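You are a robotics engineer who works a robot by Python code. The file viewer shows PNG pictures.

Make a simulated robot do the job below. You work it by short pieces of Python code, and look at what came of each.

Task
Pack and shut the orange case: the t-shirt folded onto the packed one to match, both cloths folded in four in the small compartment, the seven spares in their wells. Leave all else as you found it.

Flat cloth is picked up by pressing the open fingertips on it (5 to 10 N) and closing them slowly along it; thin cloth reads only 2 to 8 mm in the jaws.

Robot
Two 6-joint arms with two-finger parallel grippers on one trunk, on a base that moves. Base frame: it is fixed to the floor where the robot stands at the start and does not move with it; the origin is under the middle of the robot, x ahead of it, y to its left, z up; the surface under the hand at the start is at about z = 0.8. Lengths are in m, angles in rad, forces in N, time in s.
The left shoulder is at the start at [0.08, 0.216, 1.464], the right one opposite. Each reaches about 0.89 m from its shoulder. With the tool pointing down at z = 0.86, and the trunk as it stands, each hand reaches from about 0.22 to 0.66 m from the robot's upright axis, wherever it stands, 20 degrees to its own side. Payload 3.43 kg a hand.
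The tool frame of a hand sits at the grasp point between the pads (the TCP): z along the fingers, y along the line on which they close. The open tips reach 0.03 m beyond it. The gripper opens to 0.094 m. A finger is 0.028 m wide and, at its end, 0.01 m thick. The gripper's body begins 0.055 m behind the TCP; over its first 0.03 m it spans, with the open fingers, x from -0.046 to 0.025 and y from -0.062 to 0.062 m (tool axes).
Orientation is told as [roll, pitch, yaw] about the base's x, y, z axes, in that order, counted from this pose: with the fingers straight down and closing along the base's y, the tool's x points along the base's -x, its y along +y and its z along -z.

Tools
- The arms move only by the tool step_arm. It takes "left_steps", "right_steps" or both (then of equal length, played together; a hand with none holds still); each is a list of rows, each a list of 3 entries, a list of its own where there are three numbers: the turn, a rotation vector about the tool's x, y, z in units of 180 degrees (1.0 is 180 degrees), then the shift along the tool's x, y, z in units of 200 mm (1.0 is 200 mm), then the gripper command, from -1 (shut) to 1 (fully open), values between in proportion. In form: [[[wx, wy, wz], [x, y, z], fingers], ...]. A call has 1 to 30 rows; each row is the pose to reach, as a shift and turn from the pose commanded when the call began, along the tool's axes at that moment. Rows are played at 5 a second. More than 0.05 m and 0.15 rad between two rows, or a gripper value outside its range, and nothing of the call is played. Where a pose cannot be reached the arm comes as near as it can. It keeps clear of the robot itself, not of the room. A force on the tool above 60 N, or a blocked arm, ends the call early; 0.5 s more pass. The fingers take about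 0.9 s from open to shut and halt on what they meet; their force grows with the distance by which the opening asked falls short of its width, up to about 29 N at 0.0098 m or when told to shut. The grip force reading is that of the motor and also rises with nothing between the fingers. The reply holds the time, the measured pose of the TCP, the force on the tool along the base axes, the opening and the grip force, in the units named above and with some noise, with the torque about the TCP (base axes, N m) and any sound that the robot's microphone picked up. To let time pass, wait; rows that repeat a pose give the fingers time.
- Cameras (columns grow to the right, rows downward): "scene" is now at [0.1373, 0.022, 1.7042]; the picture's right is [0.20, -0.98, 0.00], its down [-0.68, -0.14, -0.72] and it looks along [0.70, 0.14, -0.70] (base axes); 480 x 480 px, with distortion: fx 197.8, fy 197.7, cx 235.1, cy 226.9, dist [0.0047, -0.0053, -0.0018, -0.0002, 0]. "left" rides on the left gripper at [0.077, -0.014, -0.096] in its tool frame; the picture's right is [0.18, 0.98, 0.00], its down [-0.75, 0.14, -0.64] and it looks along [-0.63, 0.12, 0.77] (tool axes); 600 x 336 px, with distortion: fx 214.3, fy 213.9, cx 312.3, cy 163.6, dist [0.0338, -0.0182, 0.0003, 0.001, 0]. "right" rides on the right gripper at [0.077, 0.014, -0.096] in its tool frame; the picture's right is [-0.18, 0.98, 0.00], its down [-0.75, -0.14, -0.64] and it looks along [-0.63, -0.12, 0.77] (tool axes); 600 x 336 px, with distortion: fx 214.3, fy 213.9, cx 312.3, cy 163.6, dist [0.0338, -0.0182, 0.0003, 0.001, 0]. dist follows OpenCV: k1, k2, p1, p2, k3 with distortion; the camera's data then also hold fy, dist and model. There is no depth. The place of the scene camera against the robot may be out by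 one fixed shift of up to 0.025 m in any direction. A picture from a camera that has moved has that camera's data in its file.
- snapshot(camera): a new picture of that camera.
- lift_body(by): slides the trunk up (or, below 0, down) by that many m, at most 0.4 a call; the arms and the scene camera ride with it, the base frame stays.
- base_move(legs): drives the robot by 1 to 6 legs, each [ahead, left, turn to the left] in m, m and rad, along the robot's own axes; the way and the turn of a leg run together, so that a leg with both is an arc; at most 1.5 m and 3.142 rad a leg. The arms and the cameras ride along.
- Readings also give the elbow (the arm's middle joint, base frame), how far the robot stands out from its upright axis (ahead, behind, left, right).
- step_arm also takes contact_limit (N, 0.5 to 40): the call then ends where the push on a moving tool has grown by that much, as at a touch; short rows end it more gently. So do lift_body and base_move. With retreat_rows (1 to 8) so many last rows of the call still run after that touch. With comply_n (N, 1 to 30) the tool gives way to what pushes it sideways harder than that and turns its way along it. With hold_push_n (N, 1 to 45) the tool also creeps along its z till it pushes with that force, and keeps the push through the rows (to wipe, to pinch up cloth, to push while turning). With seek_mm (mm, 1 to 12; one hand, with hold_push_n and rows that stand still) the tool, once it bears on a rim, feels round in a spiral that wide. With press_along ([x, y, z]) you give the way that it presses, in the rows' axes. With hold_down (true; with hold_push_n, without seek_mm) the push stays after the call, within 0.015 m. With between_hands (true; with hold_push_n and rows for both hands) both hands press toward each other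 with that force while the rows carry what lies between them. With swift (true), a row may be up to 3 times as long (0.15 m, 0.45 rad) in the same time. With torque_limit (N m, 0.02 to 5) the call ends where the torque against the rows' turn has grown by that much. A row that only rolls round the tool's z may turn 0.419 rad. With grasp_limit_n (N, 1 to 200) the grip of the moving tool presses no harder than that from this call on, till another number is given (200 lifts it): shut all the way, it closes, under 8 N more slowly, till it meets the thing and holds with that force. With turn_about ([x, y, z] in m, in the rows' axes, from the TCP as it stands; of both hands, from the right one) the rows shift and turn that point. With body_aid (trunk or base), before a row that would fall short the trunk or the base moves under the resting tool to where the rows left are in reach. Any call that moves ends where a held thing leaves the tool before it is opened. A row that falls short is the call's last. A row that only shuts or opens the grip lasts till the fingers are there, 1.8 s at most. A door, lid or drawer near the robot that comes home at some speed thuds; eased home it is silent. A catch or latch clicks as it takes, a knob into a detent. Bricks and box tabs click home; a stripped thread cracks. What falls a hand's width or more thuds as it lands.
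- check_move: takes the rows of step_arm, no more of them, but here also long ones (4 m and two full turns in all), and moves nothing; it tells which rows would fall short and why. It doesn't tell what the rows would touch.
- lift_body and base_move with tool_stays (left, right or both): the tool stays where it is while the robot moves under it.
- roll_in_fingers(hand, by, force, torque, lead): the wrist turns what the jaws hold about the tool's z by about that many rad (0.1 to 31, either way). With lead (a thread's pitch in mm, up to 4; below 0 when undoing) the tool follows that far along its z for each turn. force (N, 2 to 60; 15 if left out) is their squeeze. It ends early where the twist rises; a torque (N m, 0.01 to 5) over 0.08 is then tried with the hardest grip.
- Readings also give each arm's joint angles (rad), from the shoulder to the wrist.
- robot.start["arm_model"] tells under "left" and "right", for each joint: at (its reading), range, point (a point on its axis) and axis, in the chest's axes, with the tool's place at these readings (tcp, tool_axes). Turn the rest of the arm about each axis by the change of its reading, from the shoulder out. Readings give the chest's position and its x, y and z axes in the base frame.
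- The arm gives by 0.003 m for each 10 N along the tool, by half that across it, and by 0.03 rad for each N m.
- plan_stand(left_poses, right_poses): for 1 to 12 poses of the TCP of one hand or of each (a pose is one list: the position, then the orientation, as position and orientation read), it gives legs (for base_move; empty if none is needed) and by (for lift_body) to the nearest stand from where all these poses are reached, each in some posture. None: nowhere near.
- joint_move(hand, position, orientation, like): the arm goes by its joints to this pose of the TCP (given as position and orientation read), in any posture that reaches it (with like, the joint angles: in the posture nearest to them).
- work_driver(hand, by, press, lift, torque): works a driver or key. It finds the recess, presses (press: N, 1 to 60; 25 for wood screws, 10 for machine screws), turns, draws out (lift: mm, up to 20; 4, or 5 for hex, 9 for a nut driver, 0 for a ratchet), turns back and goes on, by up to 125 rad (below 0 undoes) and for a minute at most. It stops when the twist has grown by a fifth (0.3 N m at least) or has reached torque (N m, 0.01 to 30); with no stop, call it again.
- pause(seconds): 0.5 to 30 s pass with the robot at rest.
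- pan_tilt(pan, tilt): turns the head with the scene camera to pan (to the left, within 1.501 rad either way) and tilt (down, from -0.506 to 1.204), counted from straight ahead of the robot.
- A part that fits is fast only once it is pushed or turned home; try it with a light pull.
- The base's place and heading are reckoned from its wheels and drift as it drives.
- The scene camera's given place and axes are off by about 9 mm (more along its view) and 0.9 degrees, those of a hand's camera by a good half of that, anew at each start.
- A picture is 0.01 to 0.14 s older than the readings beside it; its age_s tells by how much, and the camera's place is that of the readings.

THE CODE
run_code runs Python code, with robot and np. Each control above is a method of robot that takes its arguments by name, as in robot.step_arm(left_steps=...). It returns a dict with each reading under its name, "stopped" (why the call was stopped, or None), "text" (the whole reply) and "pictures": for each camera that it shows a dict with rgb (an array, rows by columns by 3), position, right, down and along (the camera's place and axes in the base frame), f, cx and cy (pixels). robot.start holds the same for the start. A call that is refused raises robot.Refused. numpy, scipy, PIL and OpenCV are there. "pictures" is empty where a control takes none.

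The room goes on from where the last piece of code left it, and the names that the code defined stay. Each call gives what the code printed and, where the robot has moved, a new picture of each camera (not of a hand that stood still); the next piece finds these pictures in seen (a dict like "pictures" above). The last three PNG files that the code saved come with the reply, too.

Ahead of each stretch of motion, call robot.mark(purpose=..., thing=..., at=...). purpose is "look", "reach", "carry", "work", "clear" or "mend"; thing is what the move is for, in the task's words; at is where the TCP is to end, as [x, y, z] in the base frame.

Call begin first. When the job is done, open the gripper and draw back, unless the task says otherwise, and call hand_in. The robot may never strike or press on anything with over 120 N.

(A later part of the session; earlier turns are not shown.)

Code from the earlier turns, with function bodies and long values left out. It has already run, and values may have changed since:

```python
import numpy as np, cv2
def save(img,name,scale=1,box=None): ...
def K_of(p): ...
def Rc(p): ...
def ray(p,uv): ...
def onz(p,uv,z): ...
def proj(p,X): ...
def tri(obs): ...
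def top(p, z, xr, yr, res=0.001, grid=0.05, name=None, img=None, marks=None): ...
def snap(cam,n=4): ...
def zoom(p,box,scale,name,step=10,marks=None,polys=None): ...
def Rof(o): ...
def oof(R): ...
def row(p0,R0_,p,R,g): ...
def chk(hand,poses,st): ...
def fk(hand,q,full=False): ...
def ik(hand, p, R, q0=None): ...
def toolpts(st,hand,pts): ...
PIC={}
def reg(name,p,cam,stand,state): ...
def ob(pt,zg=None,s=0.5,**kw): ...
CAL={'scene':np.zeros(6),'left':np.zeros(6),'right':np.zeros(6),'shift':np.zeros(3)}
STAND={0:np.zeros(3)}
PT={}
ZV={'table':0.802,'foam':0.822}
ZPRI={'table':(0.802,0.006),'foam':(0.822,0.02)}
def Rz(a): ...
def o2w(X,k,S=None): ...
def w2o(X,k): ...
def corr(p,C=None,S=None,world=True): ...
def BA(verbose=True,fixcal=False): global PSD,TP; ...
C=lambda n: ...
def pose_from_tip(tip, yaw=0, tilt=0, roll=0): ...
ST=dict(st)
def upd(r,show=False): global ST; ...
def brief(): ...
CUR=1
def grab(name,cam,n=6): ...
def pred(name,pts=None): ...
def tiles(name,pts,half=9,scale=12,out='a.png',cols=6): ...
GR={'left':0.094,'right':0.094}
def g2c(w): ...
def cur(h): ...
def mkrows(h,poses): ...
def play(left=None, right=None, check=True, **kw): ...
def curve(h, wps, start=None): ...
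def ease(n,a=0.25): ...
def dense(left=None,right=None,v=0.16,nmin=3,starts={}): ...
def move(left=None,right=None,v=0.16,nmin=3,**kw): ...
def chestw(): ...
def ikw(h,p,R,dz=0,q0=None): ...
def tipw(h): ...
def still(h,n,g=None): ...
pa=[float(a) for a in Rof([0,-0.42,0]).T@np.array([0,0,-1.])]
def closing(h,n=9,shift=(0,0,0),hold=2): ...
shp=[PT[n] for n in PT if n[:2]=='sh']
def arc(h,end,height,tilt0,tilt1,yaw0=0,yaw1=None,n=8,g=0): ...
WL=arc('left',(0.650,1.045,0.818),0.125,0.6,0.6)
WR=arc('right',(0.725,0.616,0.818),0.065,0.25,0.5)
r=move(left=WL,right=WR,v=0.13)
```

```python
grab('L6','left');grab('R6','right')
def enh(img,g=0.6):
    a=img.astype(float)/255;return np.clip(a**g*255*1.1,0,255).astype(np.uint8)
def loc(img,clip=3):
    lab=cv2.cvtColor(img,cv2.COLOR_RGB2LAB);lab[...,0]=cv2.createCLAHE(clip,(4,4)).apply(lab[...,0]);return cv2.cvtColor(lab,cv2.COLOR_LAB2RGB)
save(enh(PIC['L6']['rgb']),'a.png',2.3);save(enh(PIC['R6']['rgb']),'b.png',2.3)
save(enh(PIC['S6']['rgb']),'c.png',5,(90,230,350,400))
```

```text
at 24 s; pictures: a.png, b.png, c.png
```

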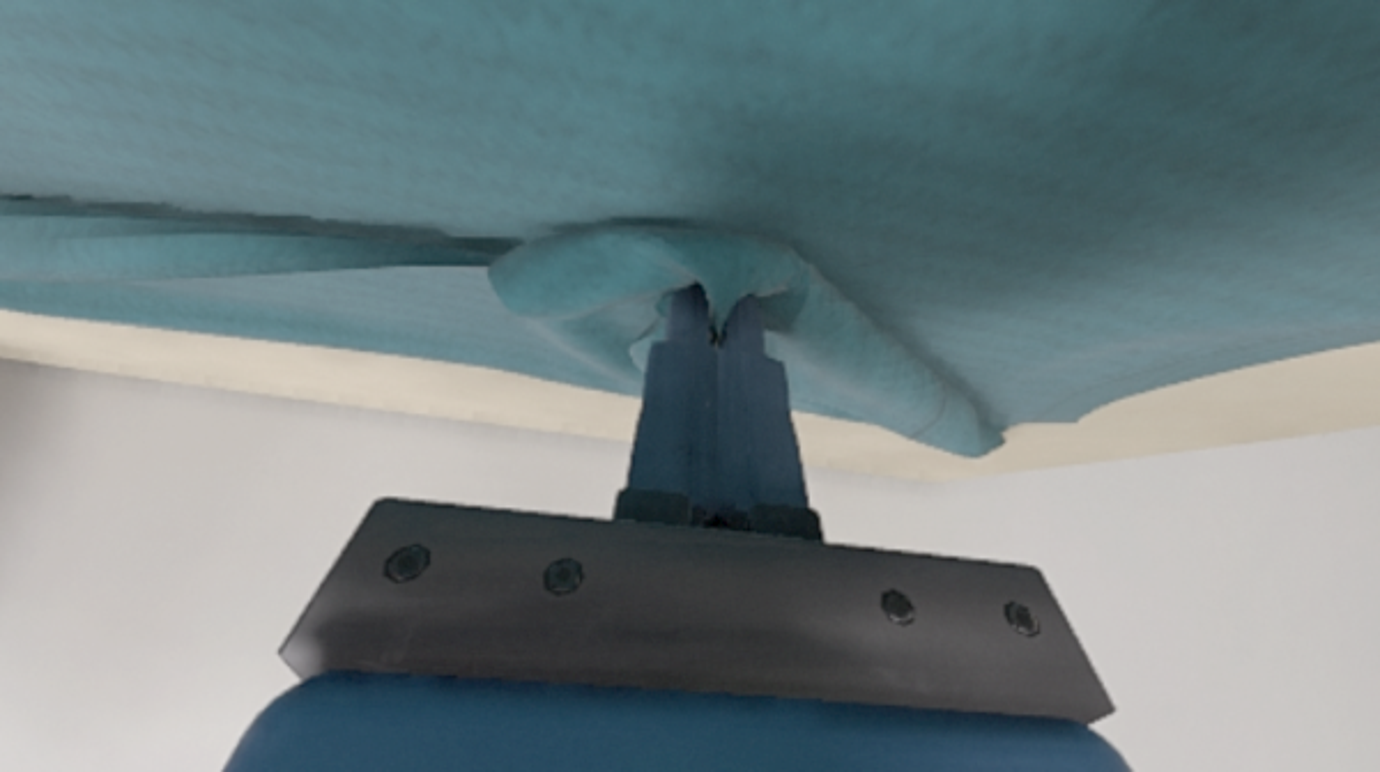

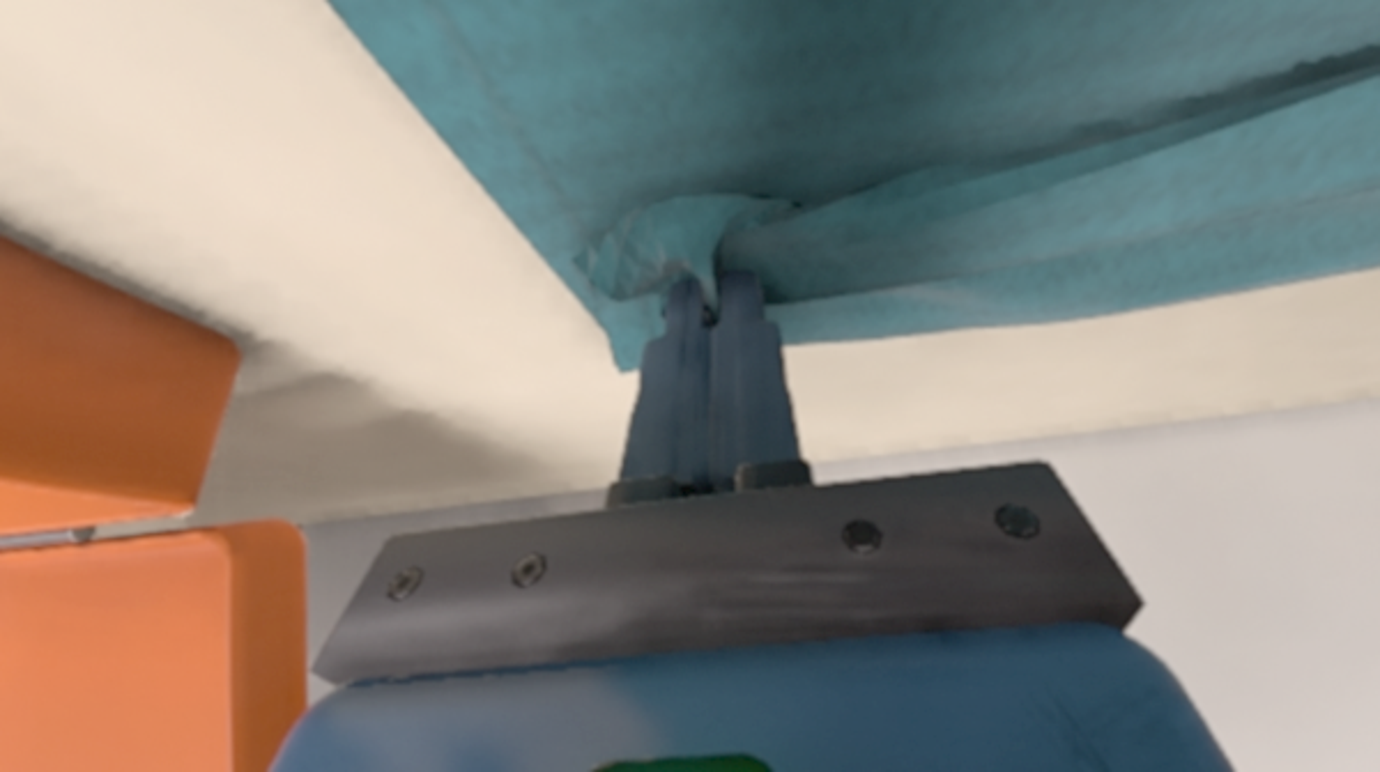

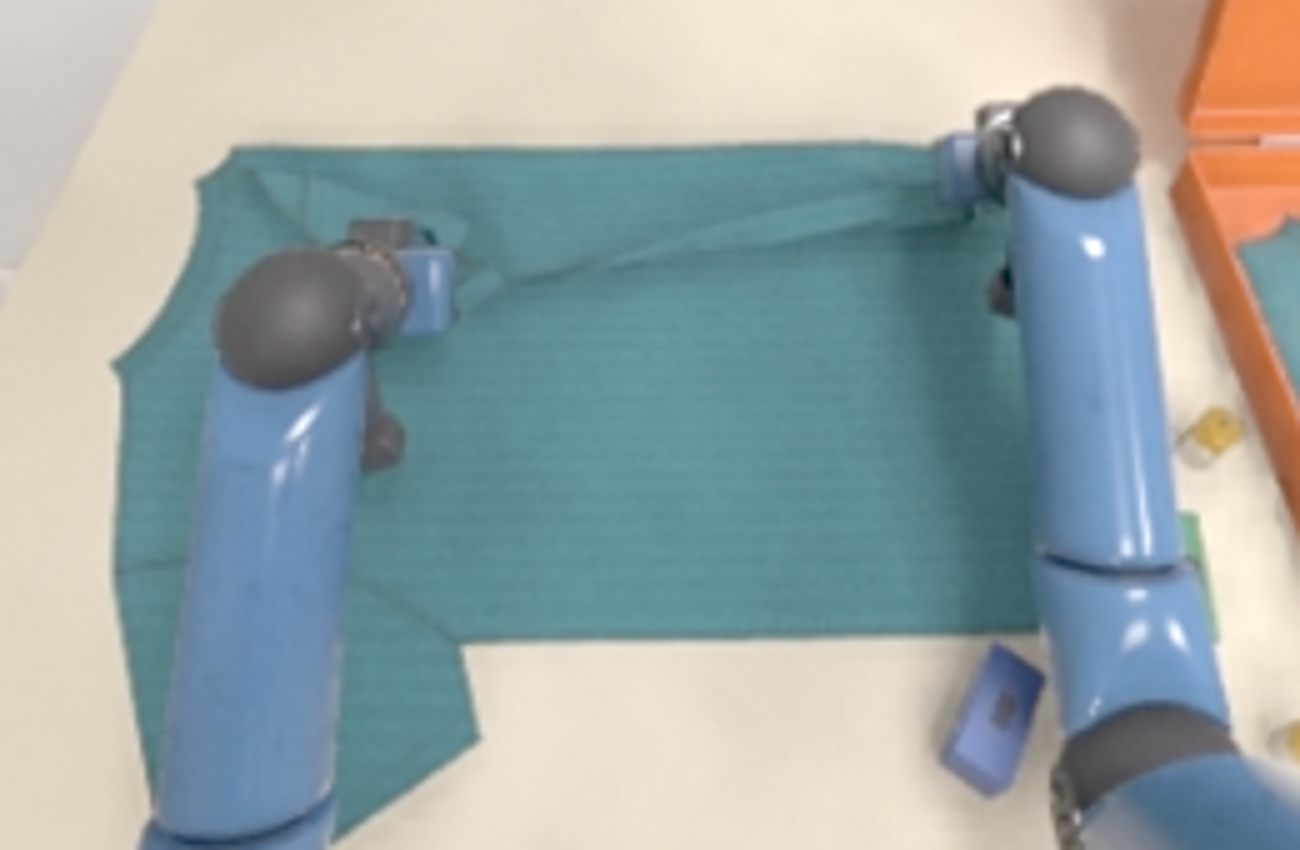

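```python
WL=[(*pose_from_tip((0.668,1.047,0.860),0,0.68),0),(*pose_from_tip((0.690,1.049,0.865),0,0.74),0),(*pose_from_tip((0.696,1.05,0.828),0,0.78),0)]
WR=[(*pose_from_tip((0.742,0.616,0.838),0,0.58),0),(*pose_from_tip((0.760,0.615,0.842),0,0.66),0),(*pose_from_tip((0.764,0.614,0.826),0,0.72),0)]
print(ikw('left',*WL[-1][:2]),ikw('right',*WR[-1][:2]))
robot.mark(purpose="work",thing="t-shirt, set the far fold to the packed one's width",at=[float(a) for a in w2o(WL[-1][0],CUR)])
r=move(left=WL,right=WR,v=0.08);brief()
grab('S7','scene')
top(C('S7'),0.804,(0.2,1.0),(0.3,1.45),0.001,0.05,'c.png',marks=shp,img=enh(PIC['S7']['rgb']))
```

```text
e 0.000 q [-0.   -0.07  2.1  -0.01 -1.25  0.01] elbow [0.239 1.052 0.895] e 0.000 q [ 0.01  0.15  1.86  0.01 -1.3  -0.02] elbow [0.316 0.619 0.907]
left [0.6791 1.0494 0.8574] [ 0.003 -0.777  0.   ] F [0.3, -1.1, -0.9] gap 0.0034 28.7 el [0.235, 1.051, 0.895]
right [0.7504 0.6141 0.8562] [ 0.007 -0.721 -0.004] F [0.7, -0.4, 1.6] gap 0.0035 28.8 el [0.313, 0.619, 0.907]
t 26.4 base [0.1426, 0.8321, -0.003] chest [0.1413, 0.8363, 1.2588]
at 26 s; pictures: scene, right, left, c.png
```

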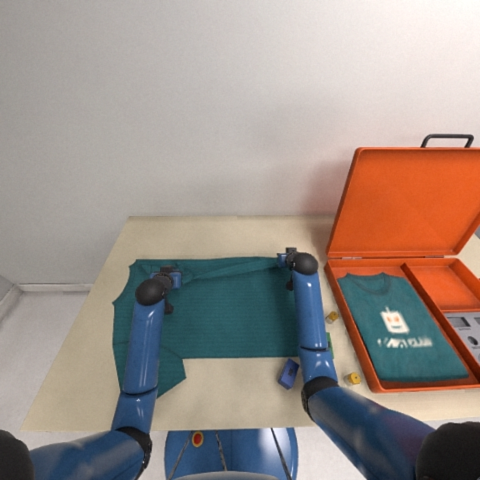

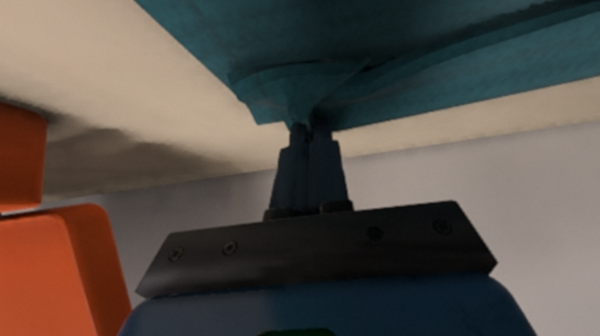

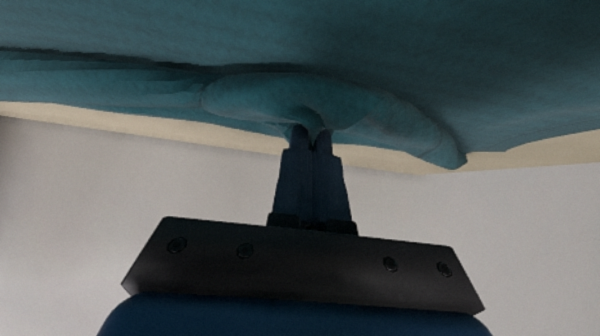

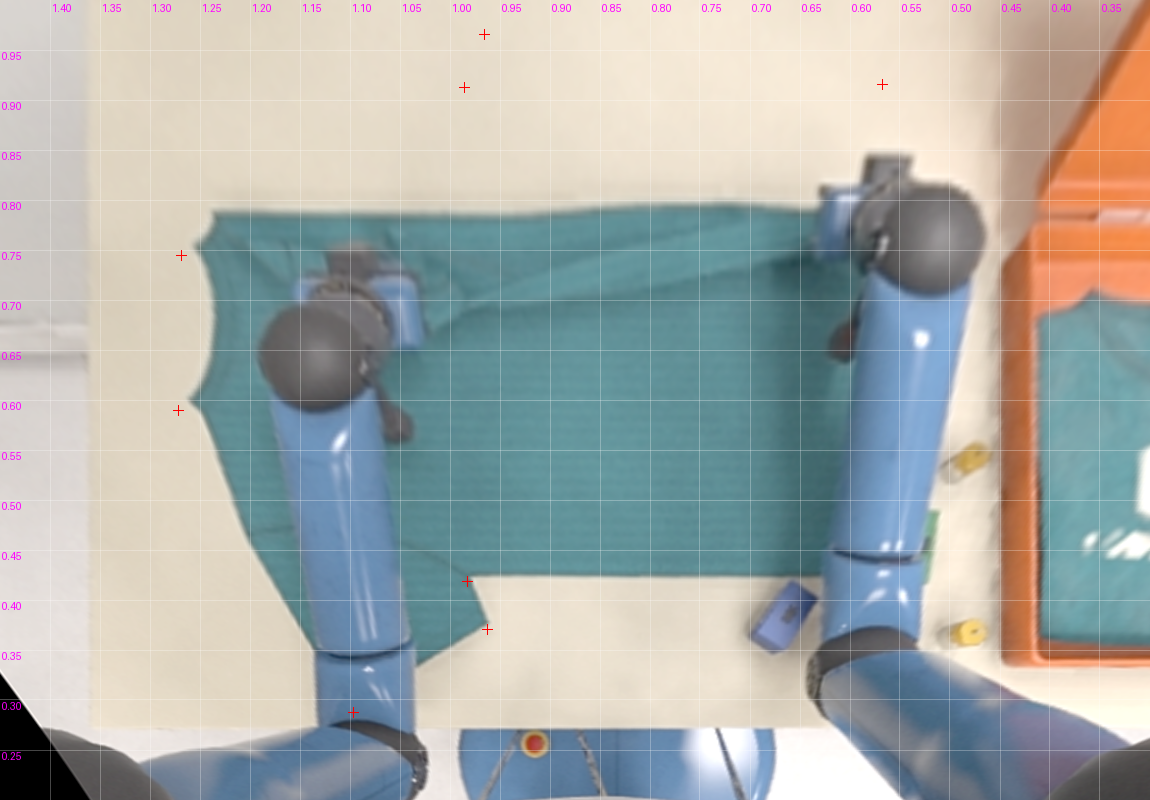

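```python
WL=[(*pose_from_tip((0.72,1.048,0.90),0,0.72),0),(*pose_from_tip((0.80,1.046,0.947),0,0.62),0),(*pose_from_tip((0.88,1.045,0.935),0,0.58),0),(*pose_from_tip((0.93,1.045,0.892),0,0.58),0)]
WR=[(*pose_from_tip((0.772,0.616,0.858),0,0.6),0),(*pose_from_tip((0.805,0.617,0.880),0,0.45),0),(*pose_from_tip((0.85,0.618,0.872),0,0.35),0),(*pose_from_tip((0.878,0.618,0.845),0,0.3),0)]
robot.mark(purpose="mend",thing="t-shirt, reopen the far fold that lay too far in",at=[float(a) for a in w2o(WL[-1][0],CUR)])
r=move(left=WL,right=WR,v=0.14);brief()
grab('S8','scene',4)
top(C('S8'),0.804,(0.2,1.1),(0.3,1.45),0.001,0.05,'c.png',marks=shp,img=enh(PIC['S8']['rgb']))
```

```text
left [0.9202 1.0444 0.923 ] [ 0.002 -0.58  -0.002] F [0.4, -1.2, -1.0] gap 0.0034 29.6 el [0.497, 1.048, 1.02]
right [0.8775 0.6176 0.8765] [-0.002 -0.307  0.003] F [-1.5, -0.9, -0.4] gap 0.0035 28.5 el [0.499, 0.619, 1.025]
t 29.5 base [0.1426, 0.8321, -0.003] chest [0.1414, 0.8362, 1.2588]
at 30 s; pictures: scene, right, left, c.png
```

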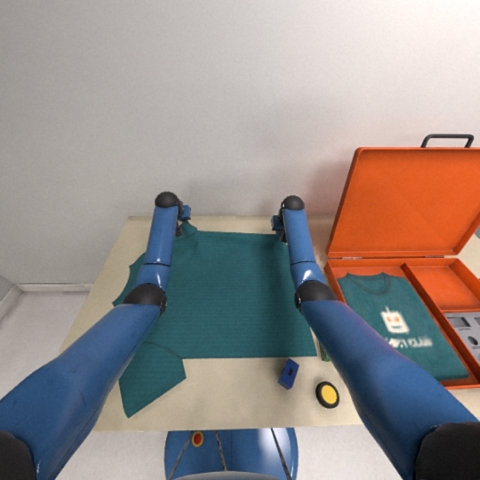

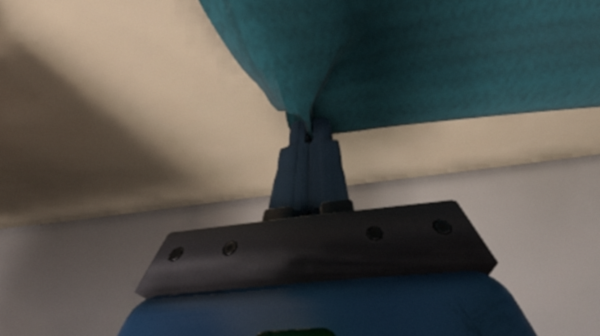

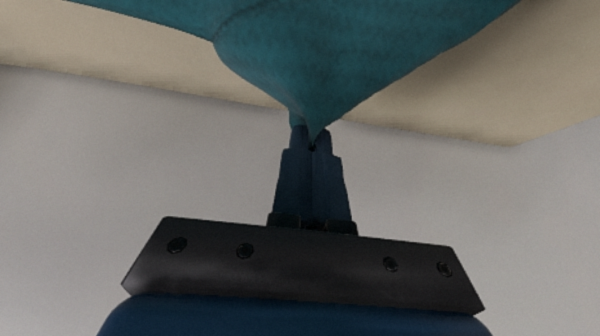

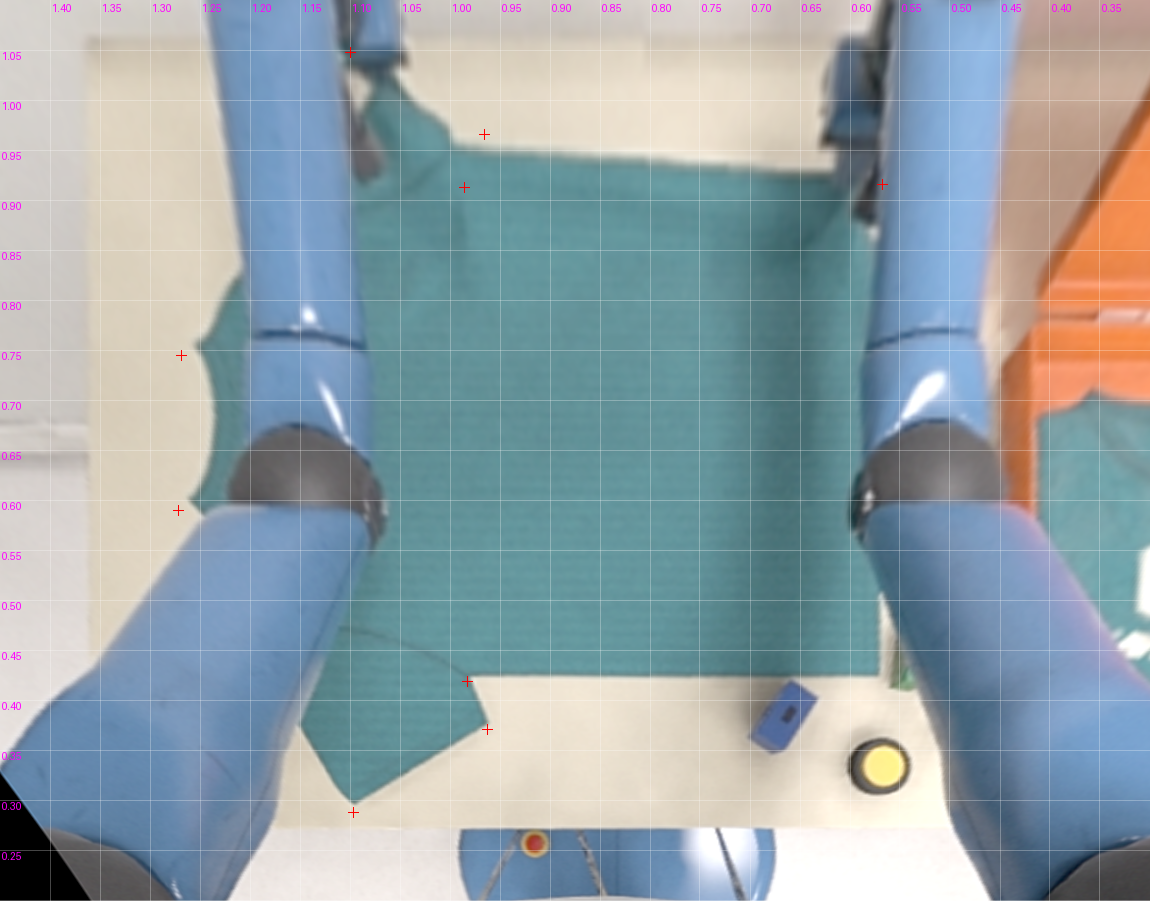

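```python
WL=[(*pose_from_tip((0.88,1.045,0.912),0,0.64),0),(*pose_from_tip((0.81,1.045,0.915),0,0.72),0),(*pose_from_tip((0.75,1.045,0.885),0,0.78),0),(*pose_from_tip((0.708,1.045,0.835),0,0.8),0)]
WR=[(*pose_from_tip((0.853,0.617,0.853),0,0.45),0),(*pose_from_tip((0.82,0.616,0.853),0,0.6),0),(*pose_from_tip((0.793,0.615,0.842),0,0.7),0),(*pose_from_tip((0.775,0.614,0.825),0,0.76),0)]
robot.mark(purpose="work",thing="t-shirt, fold the far side in",at=[float(a) for a in w2o(WL[-1][0],CUR)])
r=move(left=WL,right=WR,v=0.12);brief()
grab('S8','scene',4)
top(C('S8'),0.806,(0.2,1.1),(0.3,1.45),0.001,0.05,'c.png',marks=shp,img=enh(PIC['S8']['rgb']))
```

```text
left [0.6915 1.0456 0.8642] [ 0.    -0.796  0.003] F [0.6, -0.8, -1.7] gap 0.0034 29.0 el [0.246, 1.051, 0.895]
right [0.7602 0.6147 0.8555] [ 0.002 -0.754 -0.004] F [1.9, -0.9, 1.6] gap 0.0035 30.0 el [0.315, 0.619, 0.907]
t 32.6 base [0.1426, 0.8321, -0.003] chest [0.1413, 0.8363, 1.2588]
at 33 s; pictures: scene, right, left, c.png
```

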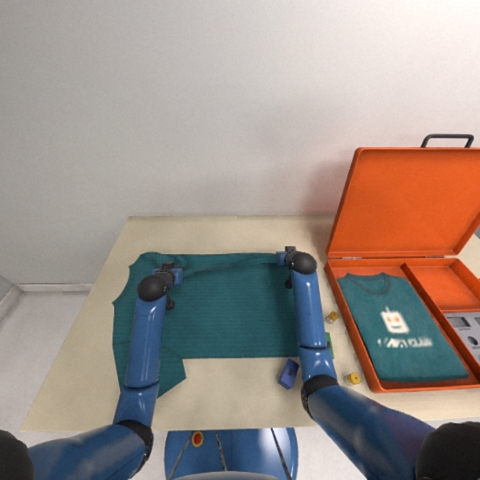

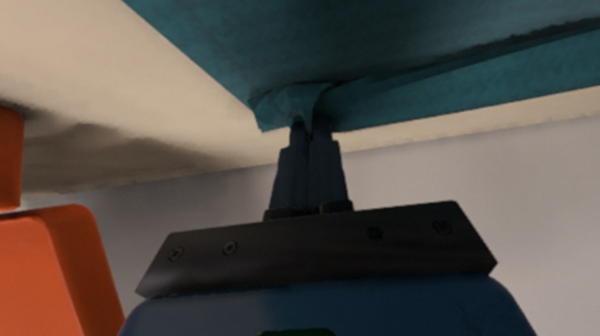

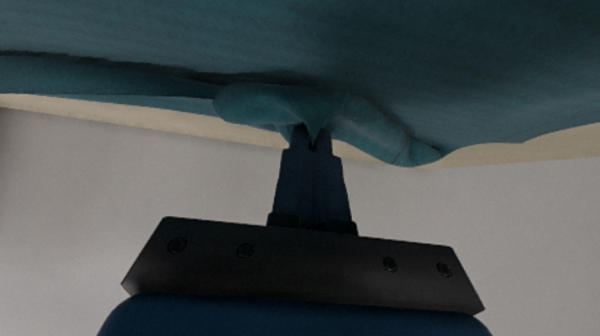

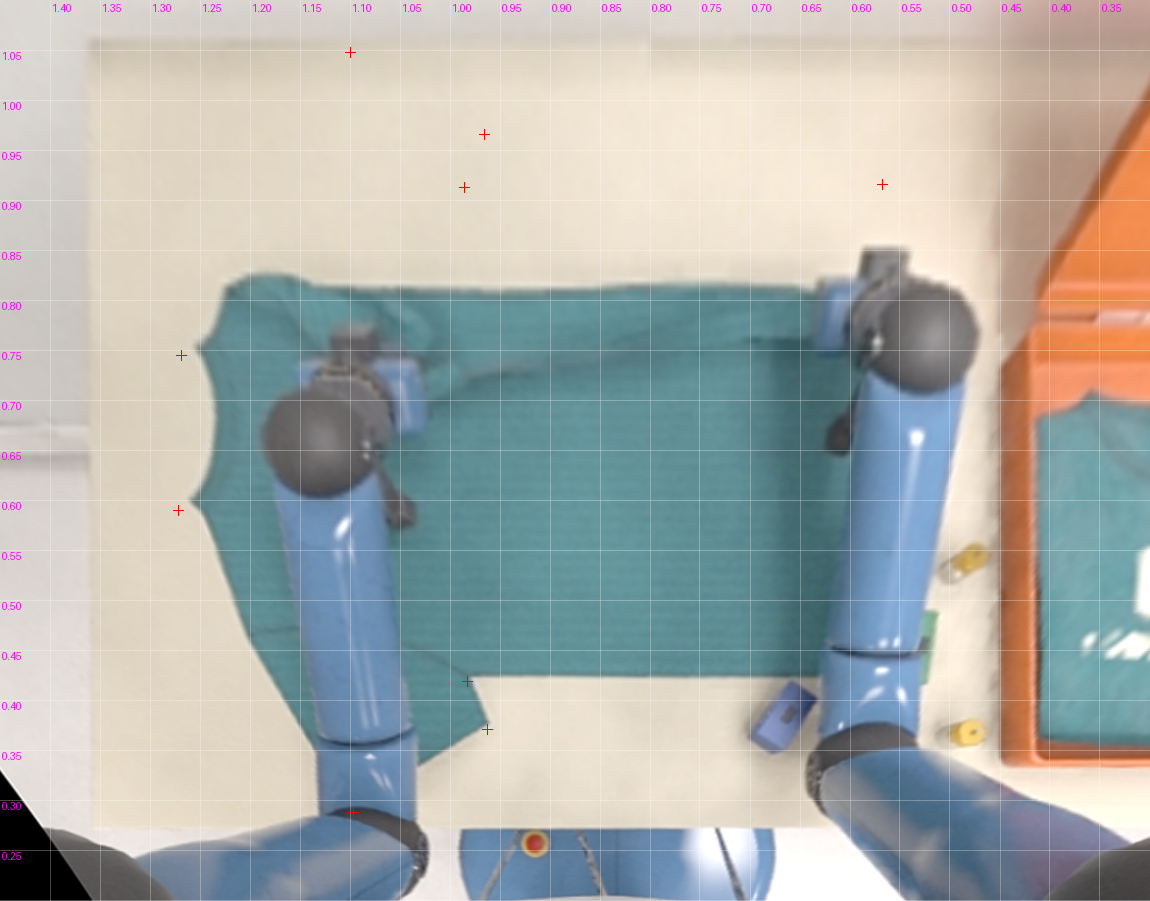

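```python
WL=[(*pose_from_tip((0.697,1.045,0.818),0,0.78),0)];WR=[(*pose_from_tip((0.768,0.614,0.815),0,0.74),0)]
d=dense(WL,WR,v=0.06,nmin=3)
def lin(a,b,n): return [np.array(a)+(np.array(b)-np.array(a))*(i+1)/n for i in range(n)]
for h,t0,t1,tl in(('left',(0.697,1.045,0.818),(0.635,1.045,0.815),0.76),('right',(0.768,0.614,0.815),(0.715,0.614,0.813),0.72)):
    d[h]+=[(*pose_from_tip(t0,0,tl),0.025)]*2
    d[h]+=[(*pose_from_tip(t,0,tl),0.03) for t in lin(t0,t1,5)]
    d[h]+=[(*pose_from_tip(t,0,tl),0.04) for t in lin(t1,np.array(t1)+[-0.01,0,0.045],2)]
robot.mark(purpose="clear",thing="t-shirt, far flap",at=[float(a) for a in w2o(d['left'][-1][0],CUR)])
r=play(**d);brief()
grab('S9','scene',4)
top(C('S9'),0.806,(0.2,1.0),(0.3,1.45),0.001,0.05,'c.png',marks=shp,img=enh(PIC['S9']['rgb']))
save(enh(snap('left',3)['rgb']),'a.png',2,(0,0,600,220));save(enh(snap('right',3)['rgb']),'b.png',2,(0,0,600,220))
```

```text
left [0.6088 1.0442 0.8894] [ 0.    -0.768  0.003] F [0.8, 1.8, -0.9] gap 0.0405 0.1 el [0.179, 1.053, 0.897]
right [0.6908 0.613  0.8881] [-0.002 -0.721  0.007] F [1.7, -1.7, -0.1] gap 0.0395 0.1 el [0.27, 0.619, 0.898]
t 35.6 base [0.1426, 0.8321, -0.003] chest [0.1411, 0.8362, 1.2588]
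at 36 s; pictures: scene, right, left, c.png, a.png, b.png
```

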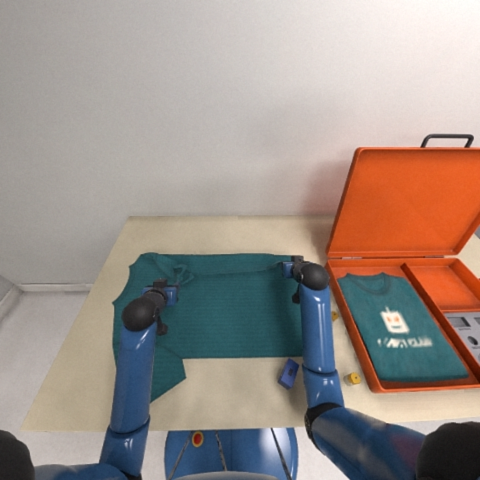

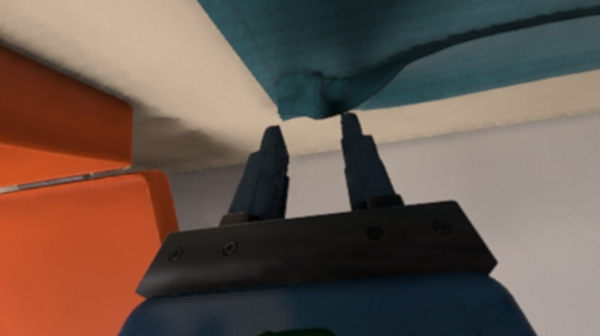

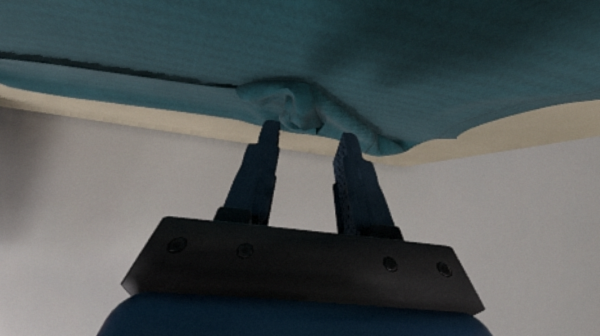

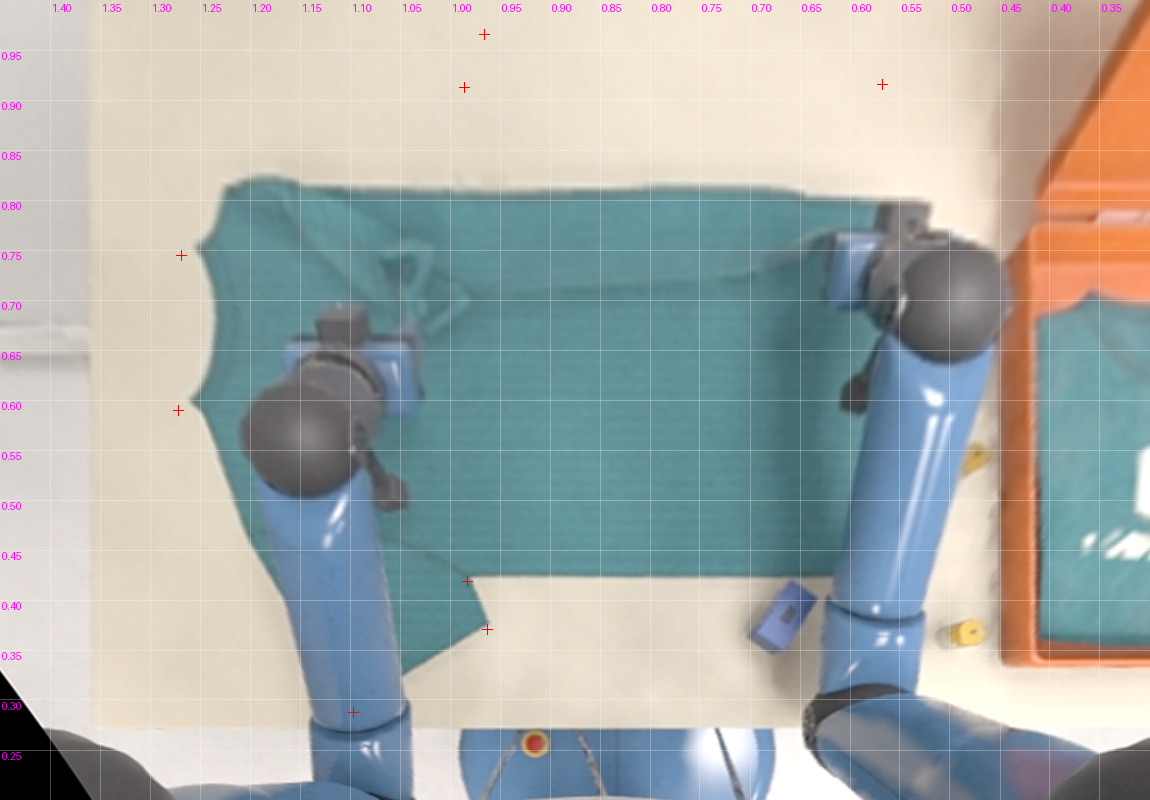

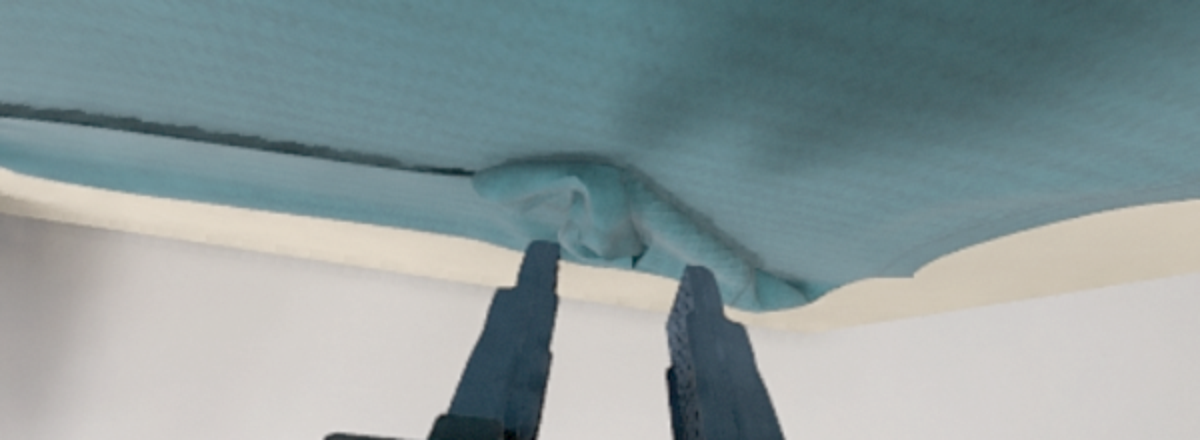

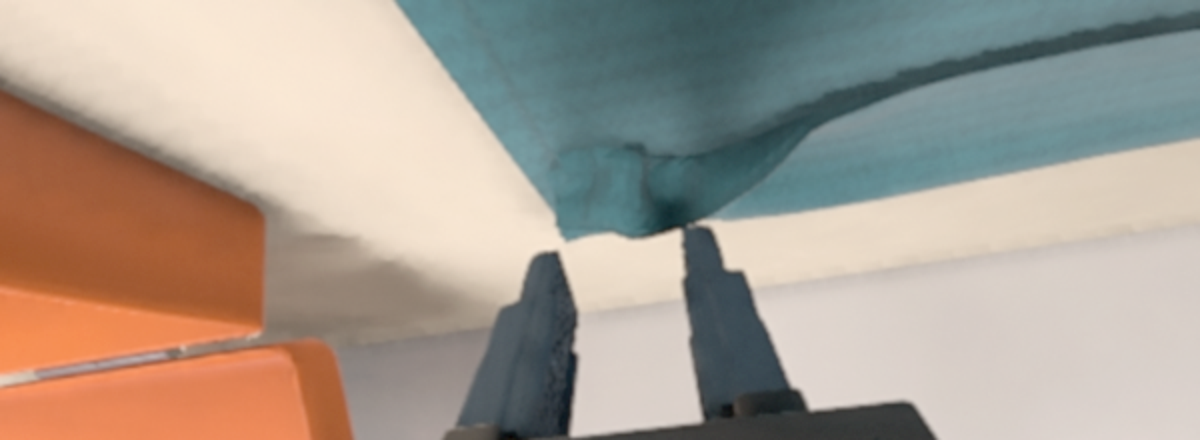

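```python
grab('S9','scene',16);grab('L9','left',12);grab('R9','right',8)
def stretch(img,box,lo=2,hi=85):
    a=img.astype(float);sub=a[box[1]:box[3],box[0]:box[2]];m=sub[...,1]>sub[...,0]*1.2
    l,h=np.percentile(sub[...,1][m],[0.5,99.5]);return np.clip((a-l*0.9)/(h-l*0.9)*230,0,255).astype(np.uint8)
b=(125,243,215,303);zoom(stretch(PIC['S9']['rgb'],b),b,14,'a.png')
b=(210,55,430,175);zoom(stretch(PIC['L9']['rgb'],b),b,6,'b.png')
```

```text
at 36 s; pictures: a.png, b.png
```

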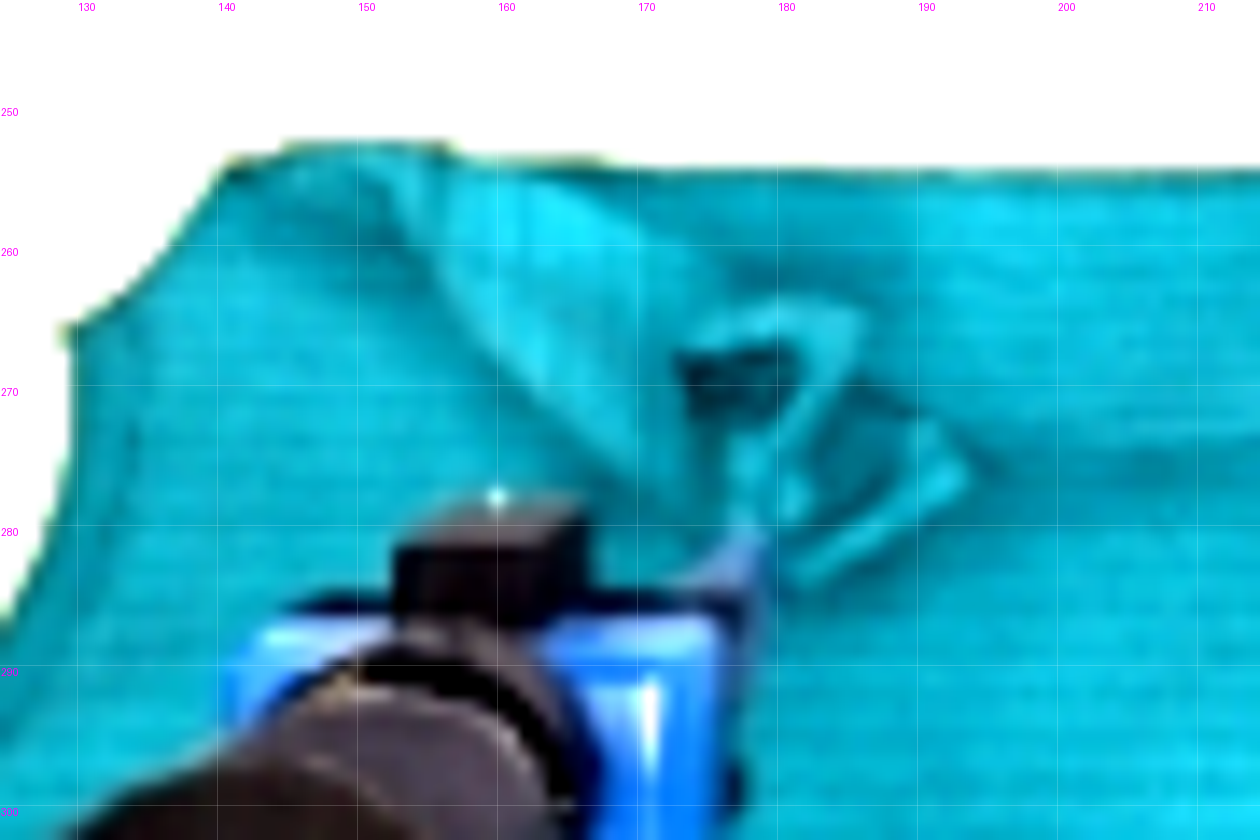

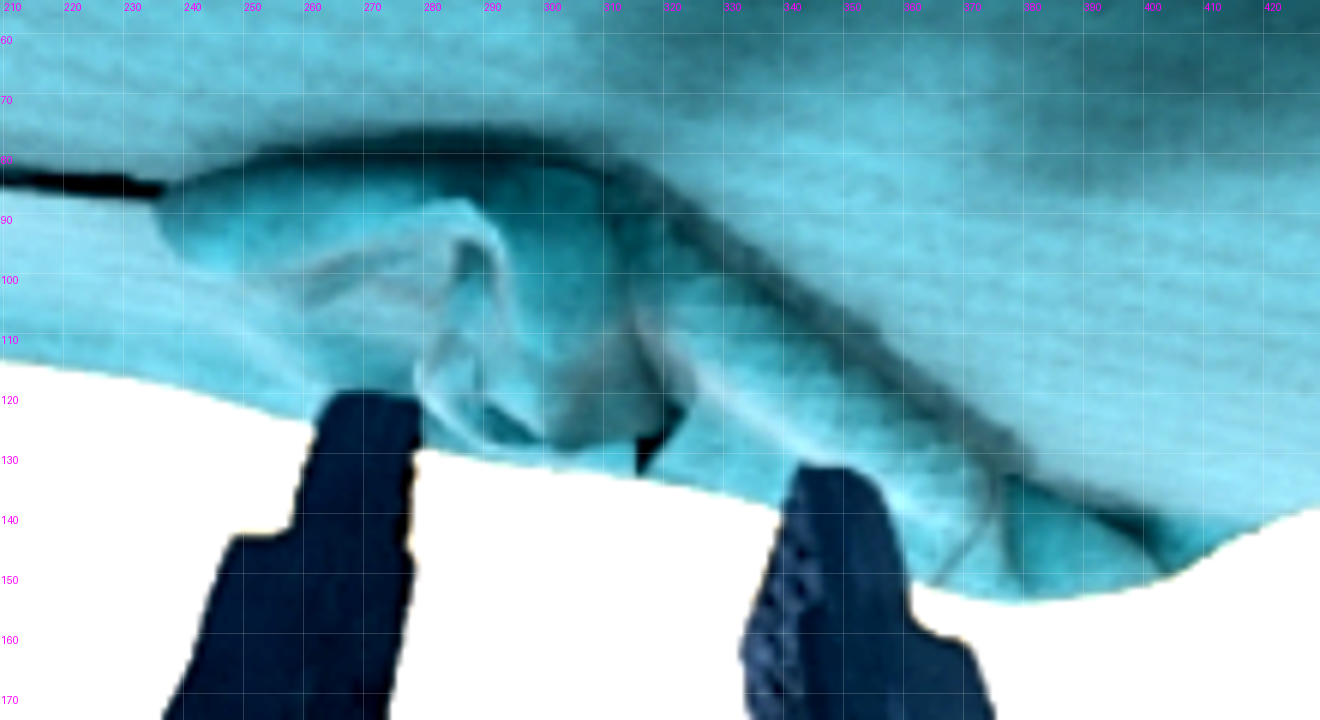

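```python
print(tri([(C('S9'),(172.7,267.7)),(C('L9'),(316,133.5))]))
print(tri([(C('S9'),(185.5,265)),(C('L9'),(279,119))]))
print(tri([(C('S9'),(193.6,276.3)),(C('L9'),(236,90))]))
print(tri([(C('S9'),(178,275)),(C('L9'),(303,128))]))
print(tri([(C('S9'),(180,264)),(C('L9'),(297,130))]))
b=(230,40,430,140);zoom(stretch(PIC['R9']['rgb'],b),b,6,'b.png')
for ch in (0,0.14,0.24):
  for tl in(0,0.25):
    print(ch,tl,ikw('left',*pose_from_tip((0.73,1.05,0.815),0,tl),ch),'|',ikw('left',*pose_from_tip((0.65,1.08,0.89),0,tl),ch))
```

```text
(array([0.7216, 1.0598, 0.8374]), [array([0.1, 0. ]), array([0.3, 0.2])])
(array([0.7441, 1.0159, 0.8212]), [array([0.2, 0.1]), array([0.5, 0.3])])
(array([0.6936, 0.9764, 0.8167]), [array([0.4, 0.3]), array([1.7, 1.4])])
(array([0.6875, 1.0375, 0.8416]), [array([-1.3, -0.2]), array([-4.7, -2.4])])
(array([0.7433, 1.0377, 0.8307]), [array([-0.2, -0. ]), array([-0.6, -0.4])])
0 0 e 0.000 q [-0.    0.48  1.51  0.   -1.99  0.  ] elbow [0.425 1.051 0.954] | e 0.076 q [ 0.07  0.26  1.92 -0.   -2.01 -0.06] elbow [0.353 1.061 0.918]
0 0.25 e 0.000 q [-0.    0.35  1.7  -0.   -1.8   0.  ] elbow [0.385 1.052 0.931] | e 0.024 q [ 0.08  0.22  2.1   0.02 -2.01 -0.06] elbow [0.339 1.061 0.913]
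0.14 0 e 0.000 q [-0.    0.44  1.13 -0.   -1.57  0.  ] elbow [0.412 1.051 1.086] | e 0.000 q [ 0.07  0.22  1.7  -0.   -1.91 -0.06] elbow [0.339 1.06  1.053]
0.14 0.25 e 0.000 q [-0.    0.29  1.34 -0.   -1.38  0.01] elbow [0.364 1.052 1.062] | e 0.000 q [ 0.08  0.09  1.85  0.02 -1.69 -0.07] elbow [0.295 1.057 1.041]
0.24 0 e 0.000 q [-0.    0.59  0.53 -0.   -1.13  0.  ] elbow [0.459 1.051 1.219] | e 0.000 q [ 0.07  0.2   1.41 -0.   -1.6  -0.06] elbow [0.332 1.059 1.151]
0.24 0.25 e 0.000 q [-0.    0.37  0.9  -0.   -1.02  0.01] elbow [0.391 1.052 1.175] | e 0.000 q [ 0.08  0.06  1.56  0.02 -1.38 -0.07] elbow [0.285 1.057 1.14 ]
at 36 s; pictures: b.png
```

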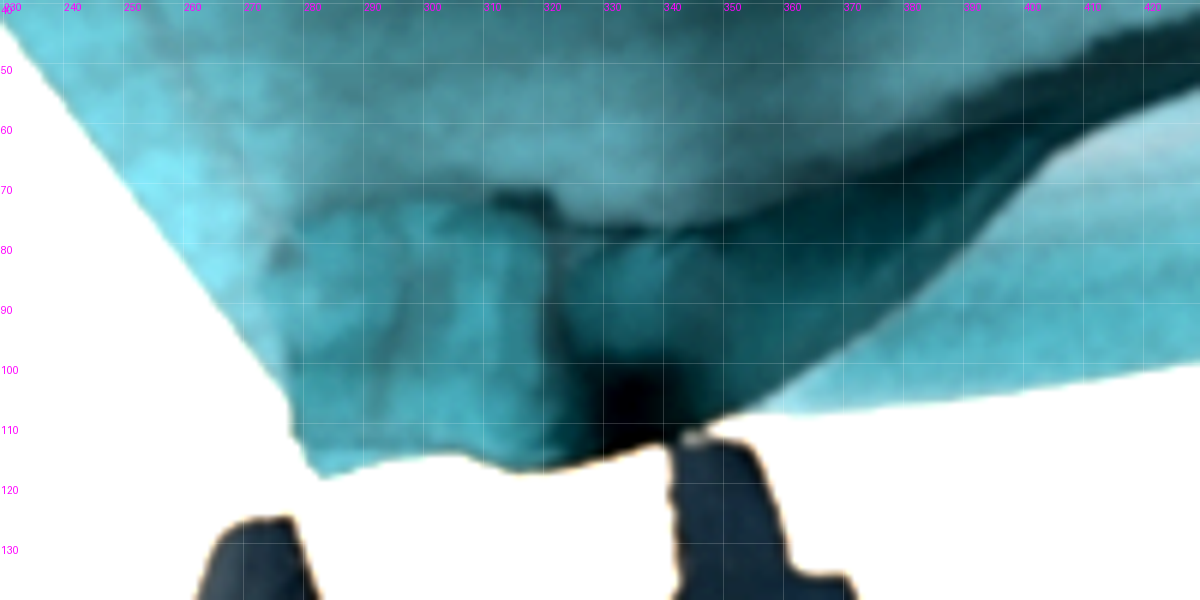

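```python
pL,RL=pose_from_tip((0.712,1.06,0.862),0,0.12);pR,RR=pose_from_tip((0.755,0.60,0.865),0,0.2)
print(ikw('left',pL-[0,0,.04],RL,0.19),ikw('right',pR-[0,0,.04],RR,0.19))
robot.mark(purpose="mend",thing="t-shirt, curled sleeve tip and hem corner",at=[float(a) for a in w2o(pL,CUR)])
r=upd(robot.lift_body(by=0.19));brief()
grab('S10','scene',8)
r=move(left=[(pL,RL,0.036)],right=[(pR,RR,0.04)],v=0.18);brief()
grab('L10','left',8);grab('R10','right',8)
b=(130,255,310,315);zoom(stretch(PIC['S10']['rgb'],b),b,8,'a.png')
b=(200,30,420,190);zoom(stretch(PIC['L10']['rgb'],b),b,5,'b.png',marks=proj(C('L10'),[0.7216,1.0598,0.8374]))
zoom(stretch(PIC['R10']['rgb'],b),b,5,'c.png')
```

```text
e 0.000 q [ 0.02  0.34  1.14  0.   -1.37 -0.02] elbow [0.383 1.055 1.12 ] e 0.000 q [ 0.04  0.44  1.    0.01 -1.24 -0.04] elbow [0.411 0.613 1.137]
left [0.609  1.0443 1.0789] [ 0.    -0.768  0.003] F [0.4, 0.1, -1.2] gap 0.0405 0.0 el [0.179, 1.053, 1.087]
right [0.6911 0.6132 1.0773] [-0.002 -0.721  0.007] F [1.6, -2.3, -0.2] gap 0.0395 0.0 el [0.27, 0.619, 1.088]
t 38.5 base [0.1426, 0.8321, -0.003] chest [0.1416, 0.8362, 1.4489]
left [0.7153 1.0599 0.8934] [ 0.002 -0.112  0.002] F [0.6, -0.6, 1.1] gap 0.0375 0.0 el [0.373, 1.054, 1.118]
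right [0.7574 0.5998 0.8974] [-0.005 -0.206  0.002] F [1.1, -0.6, 0.2] gap 0.0395 0.1 el [0.398, 0.613, 1.131]
t 40.3 base [0.1426, 0.8321, -0.003] chest [0.1413, 0.8362, 1.449]
at 40 s; pictures: scene, right, left, a.png, b.png, c.png
```

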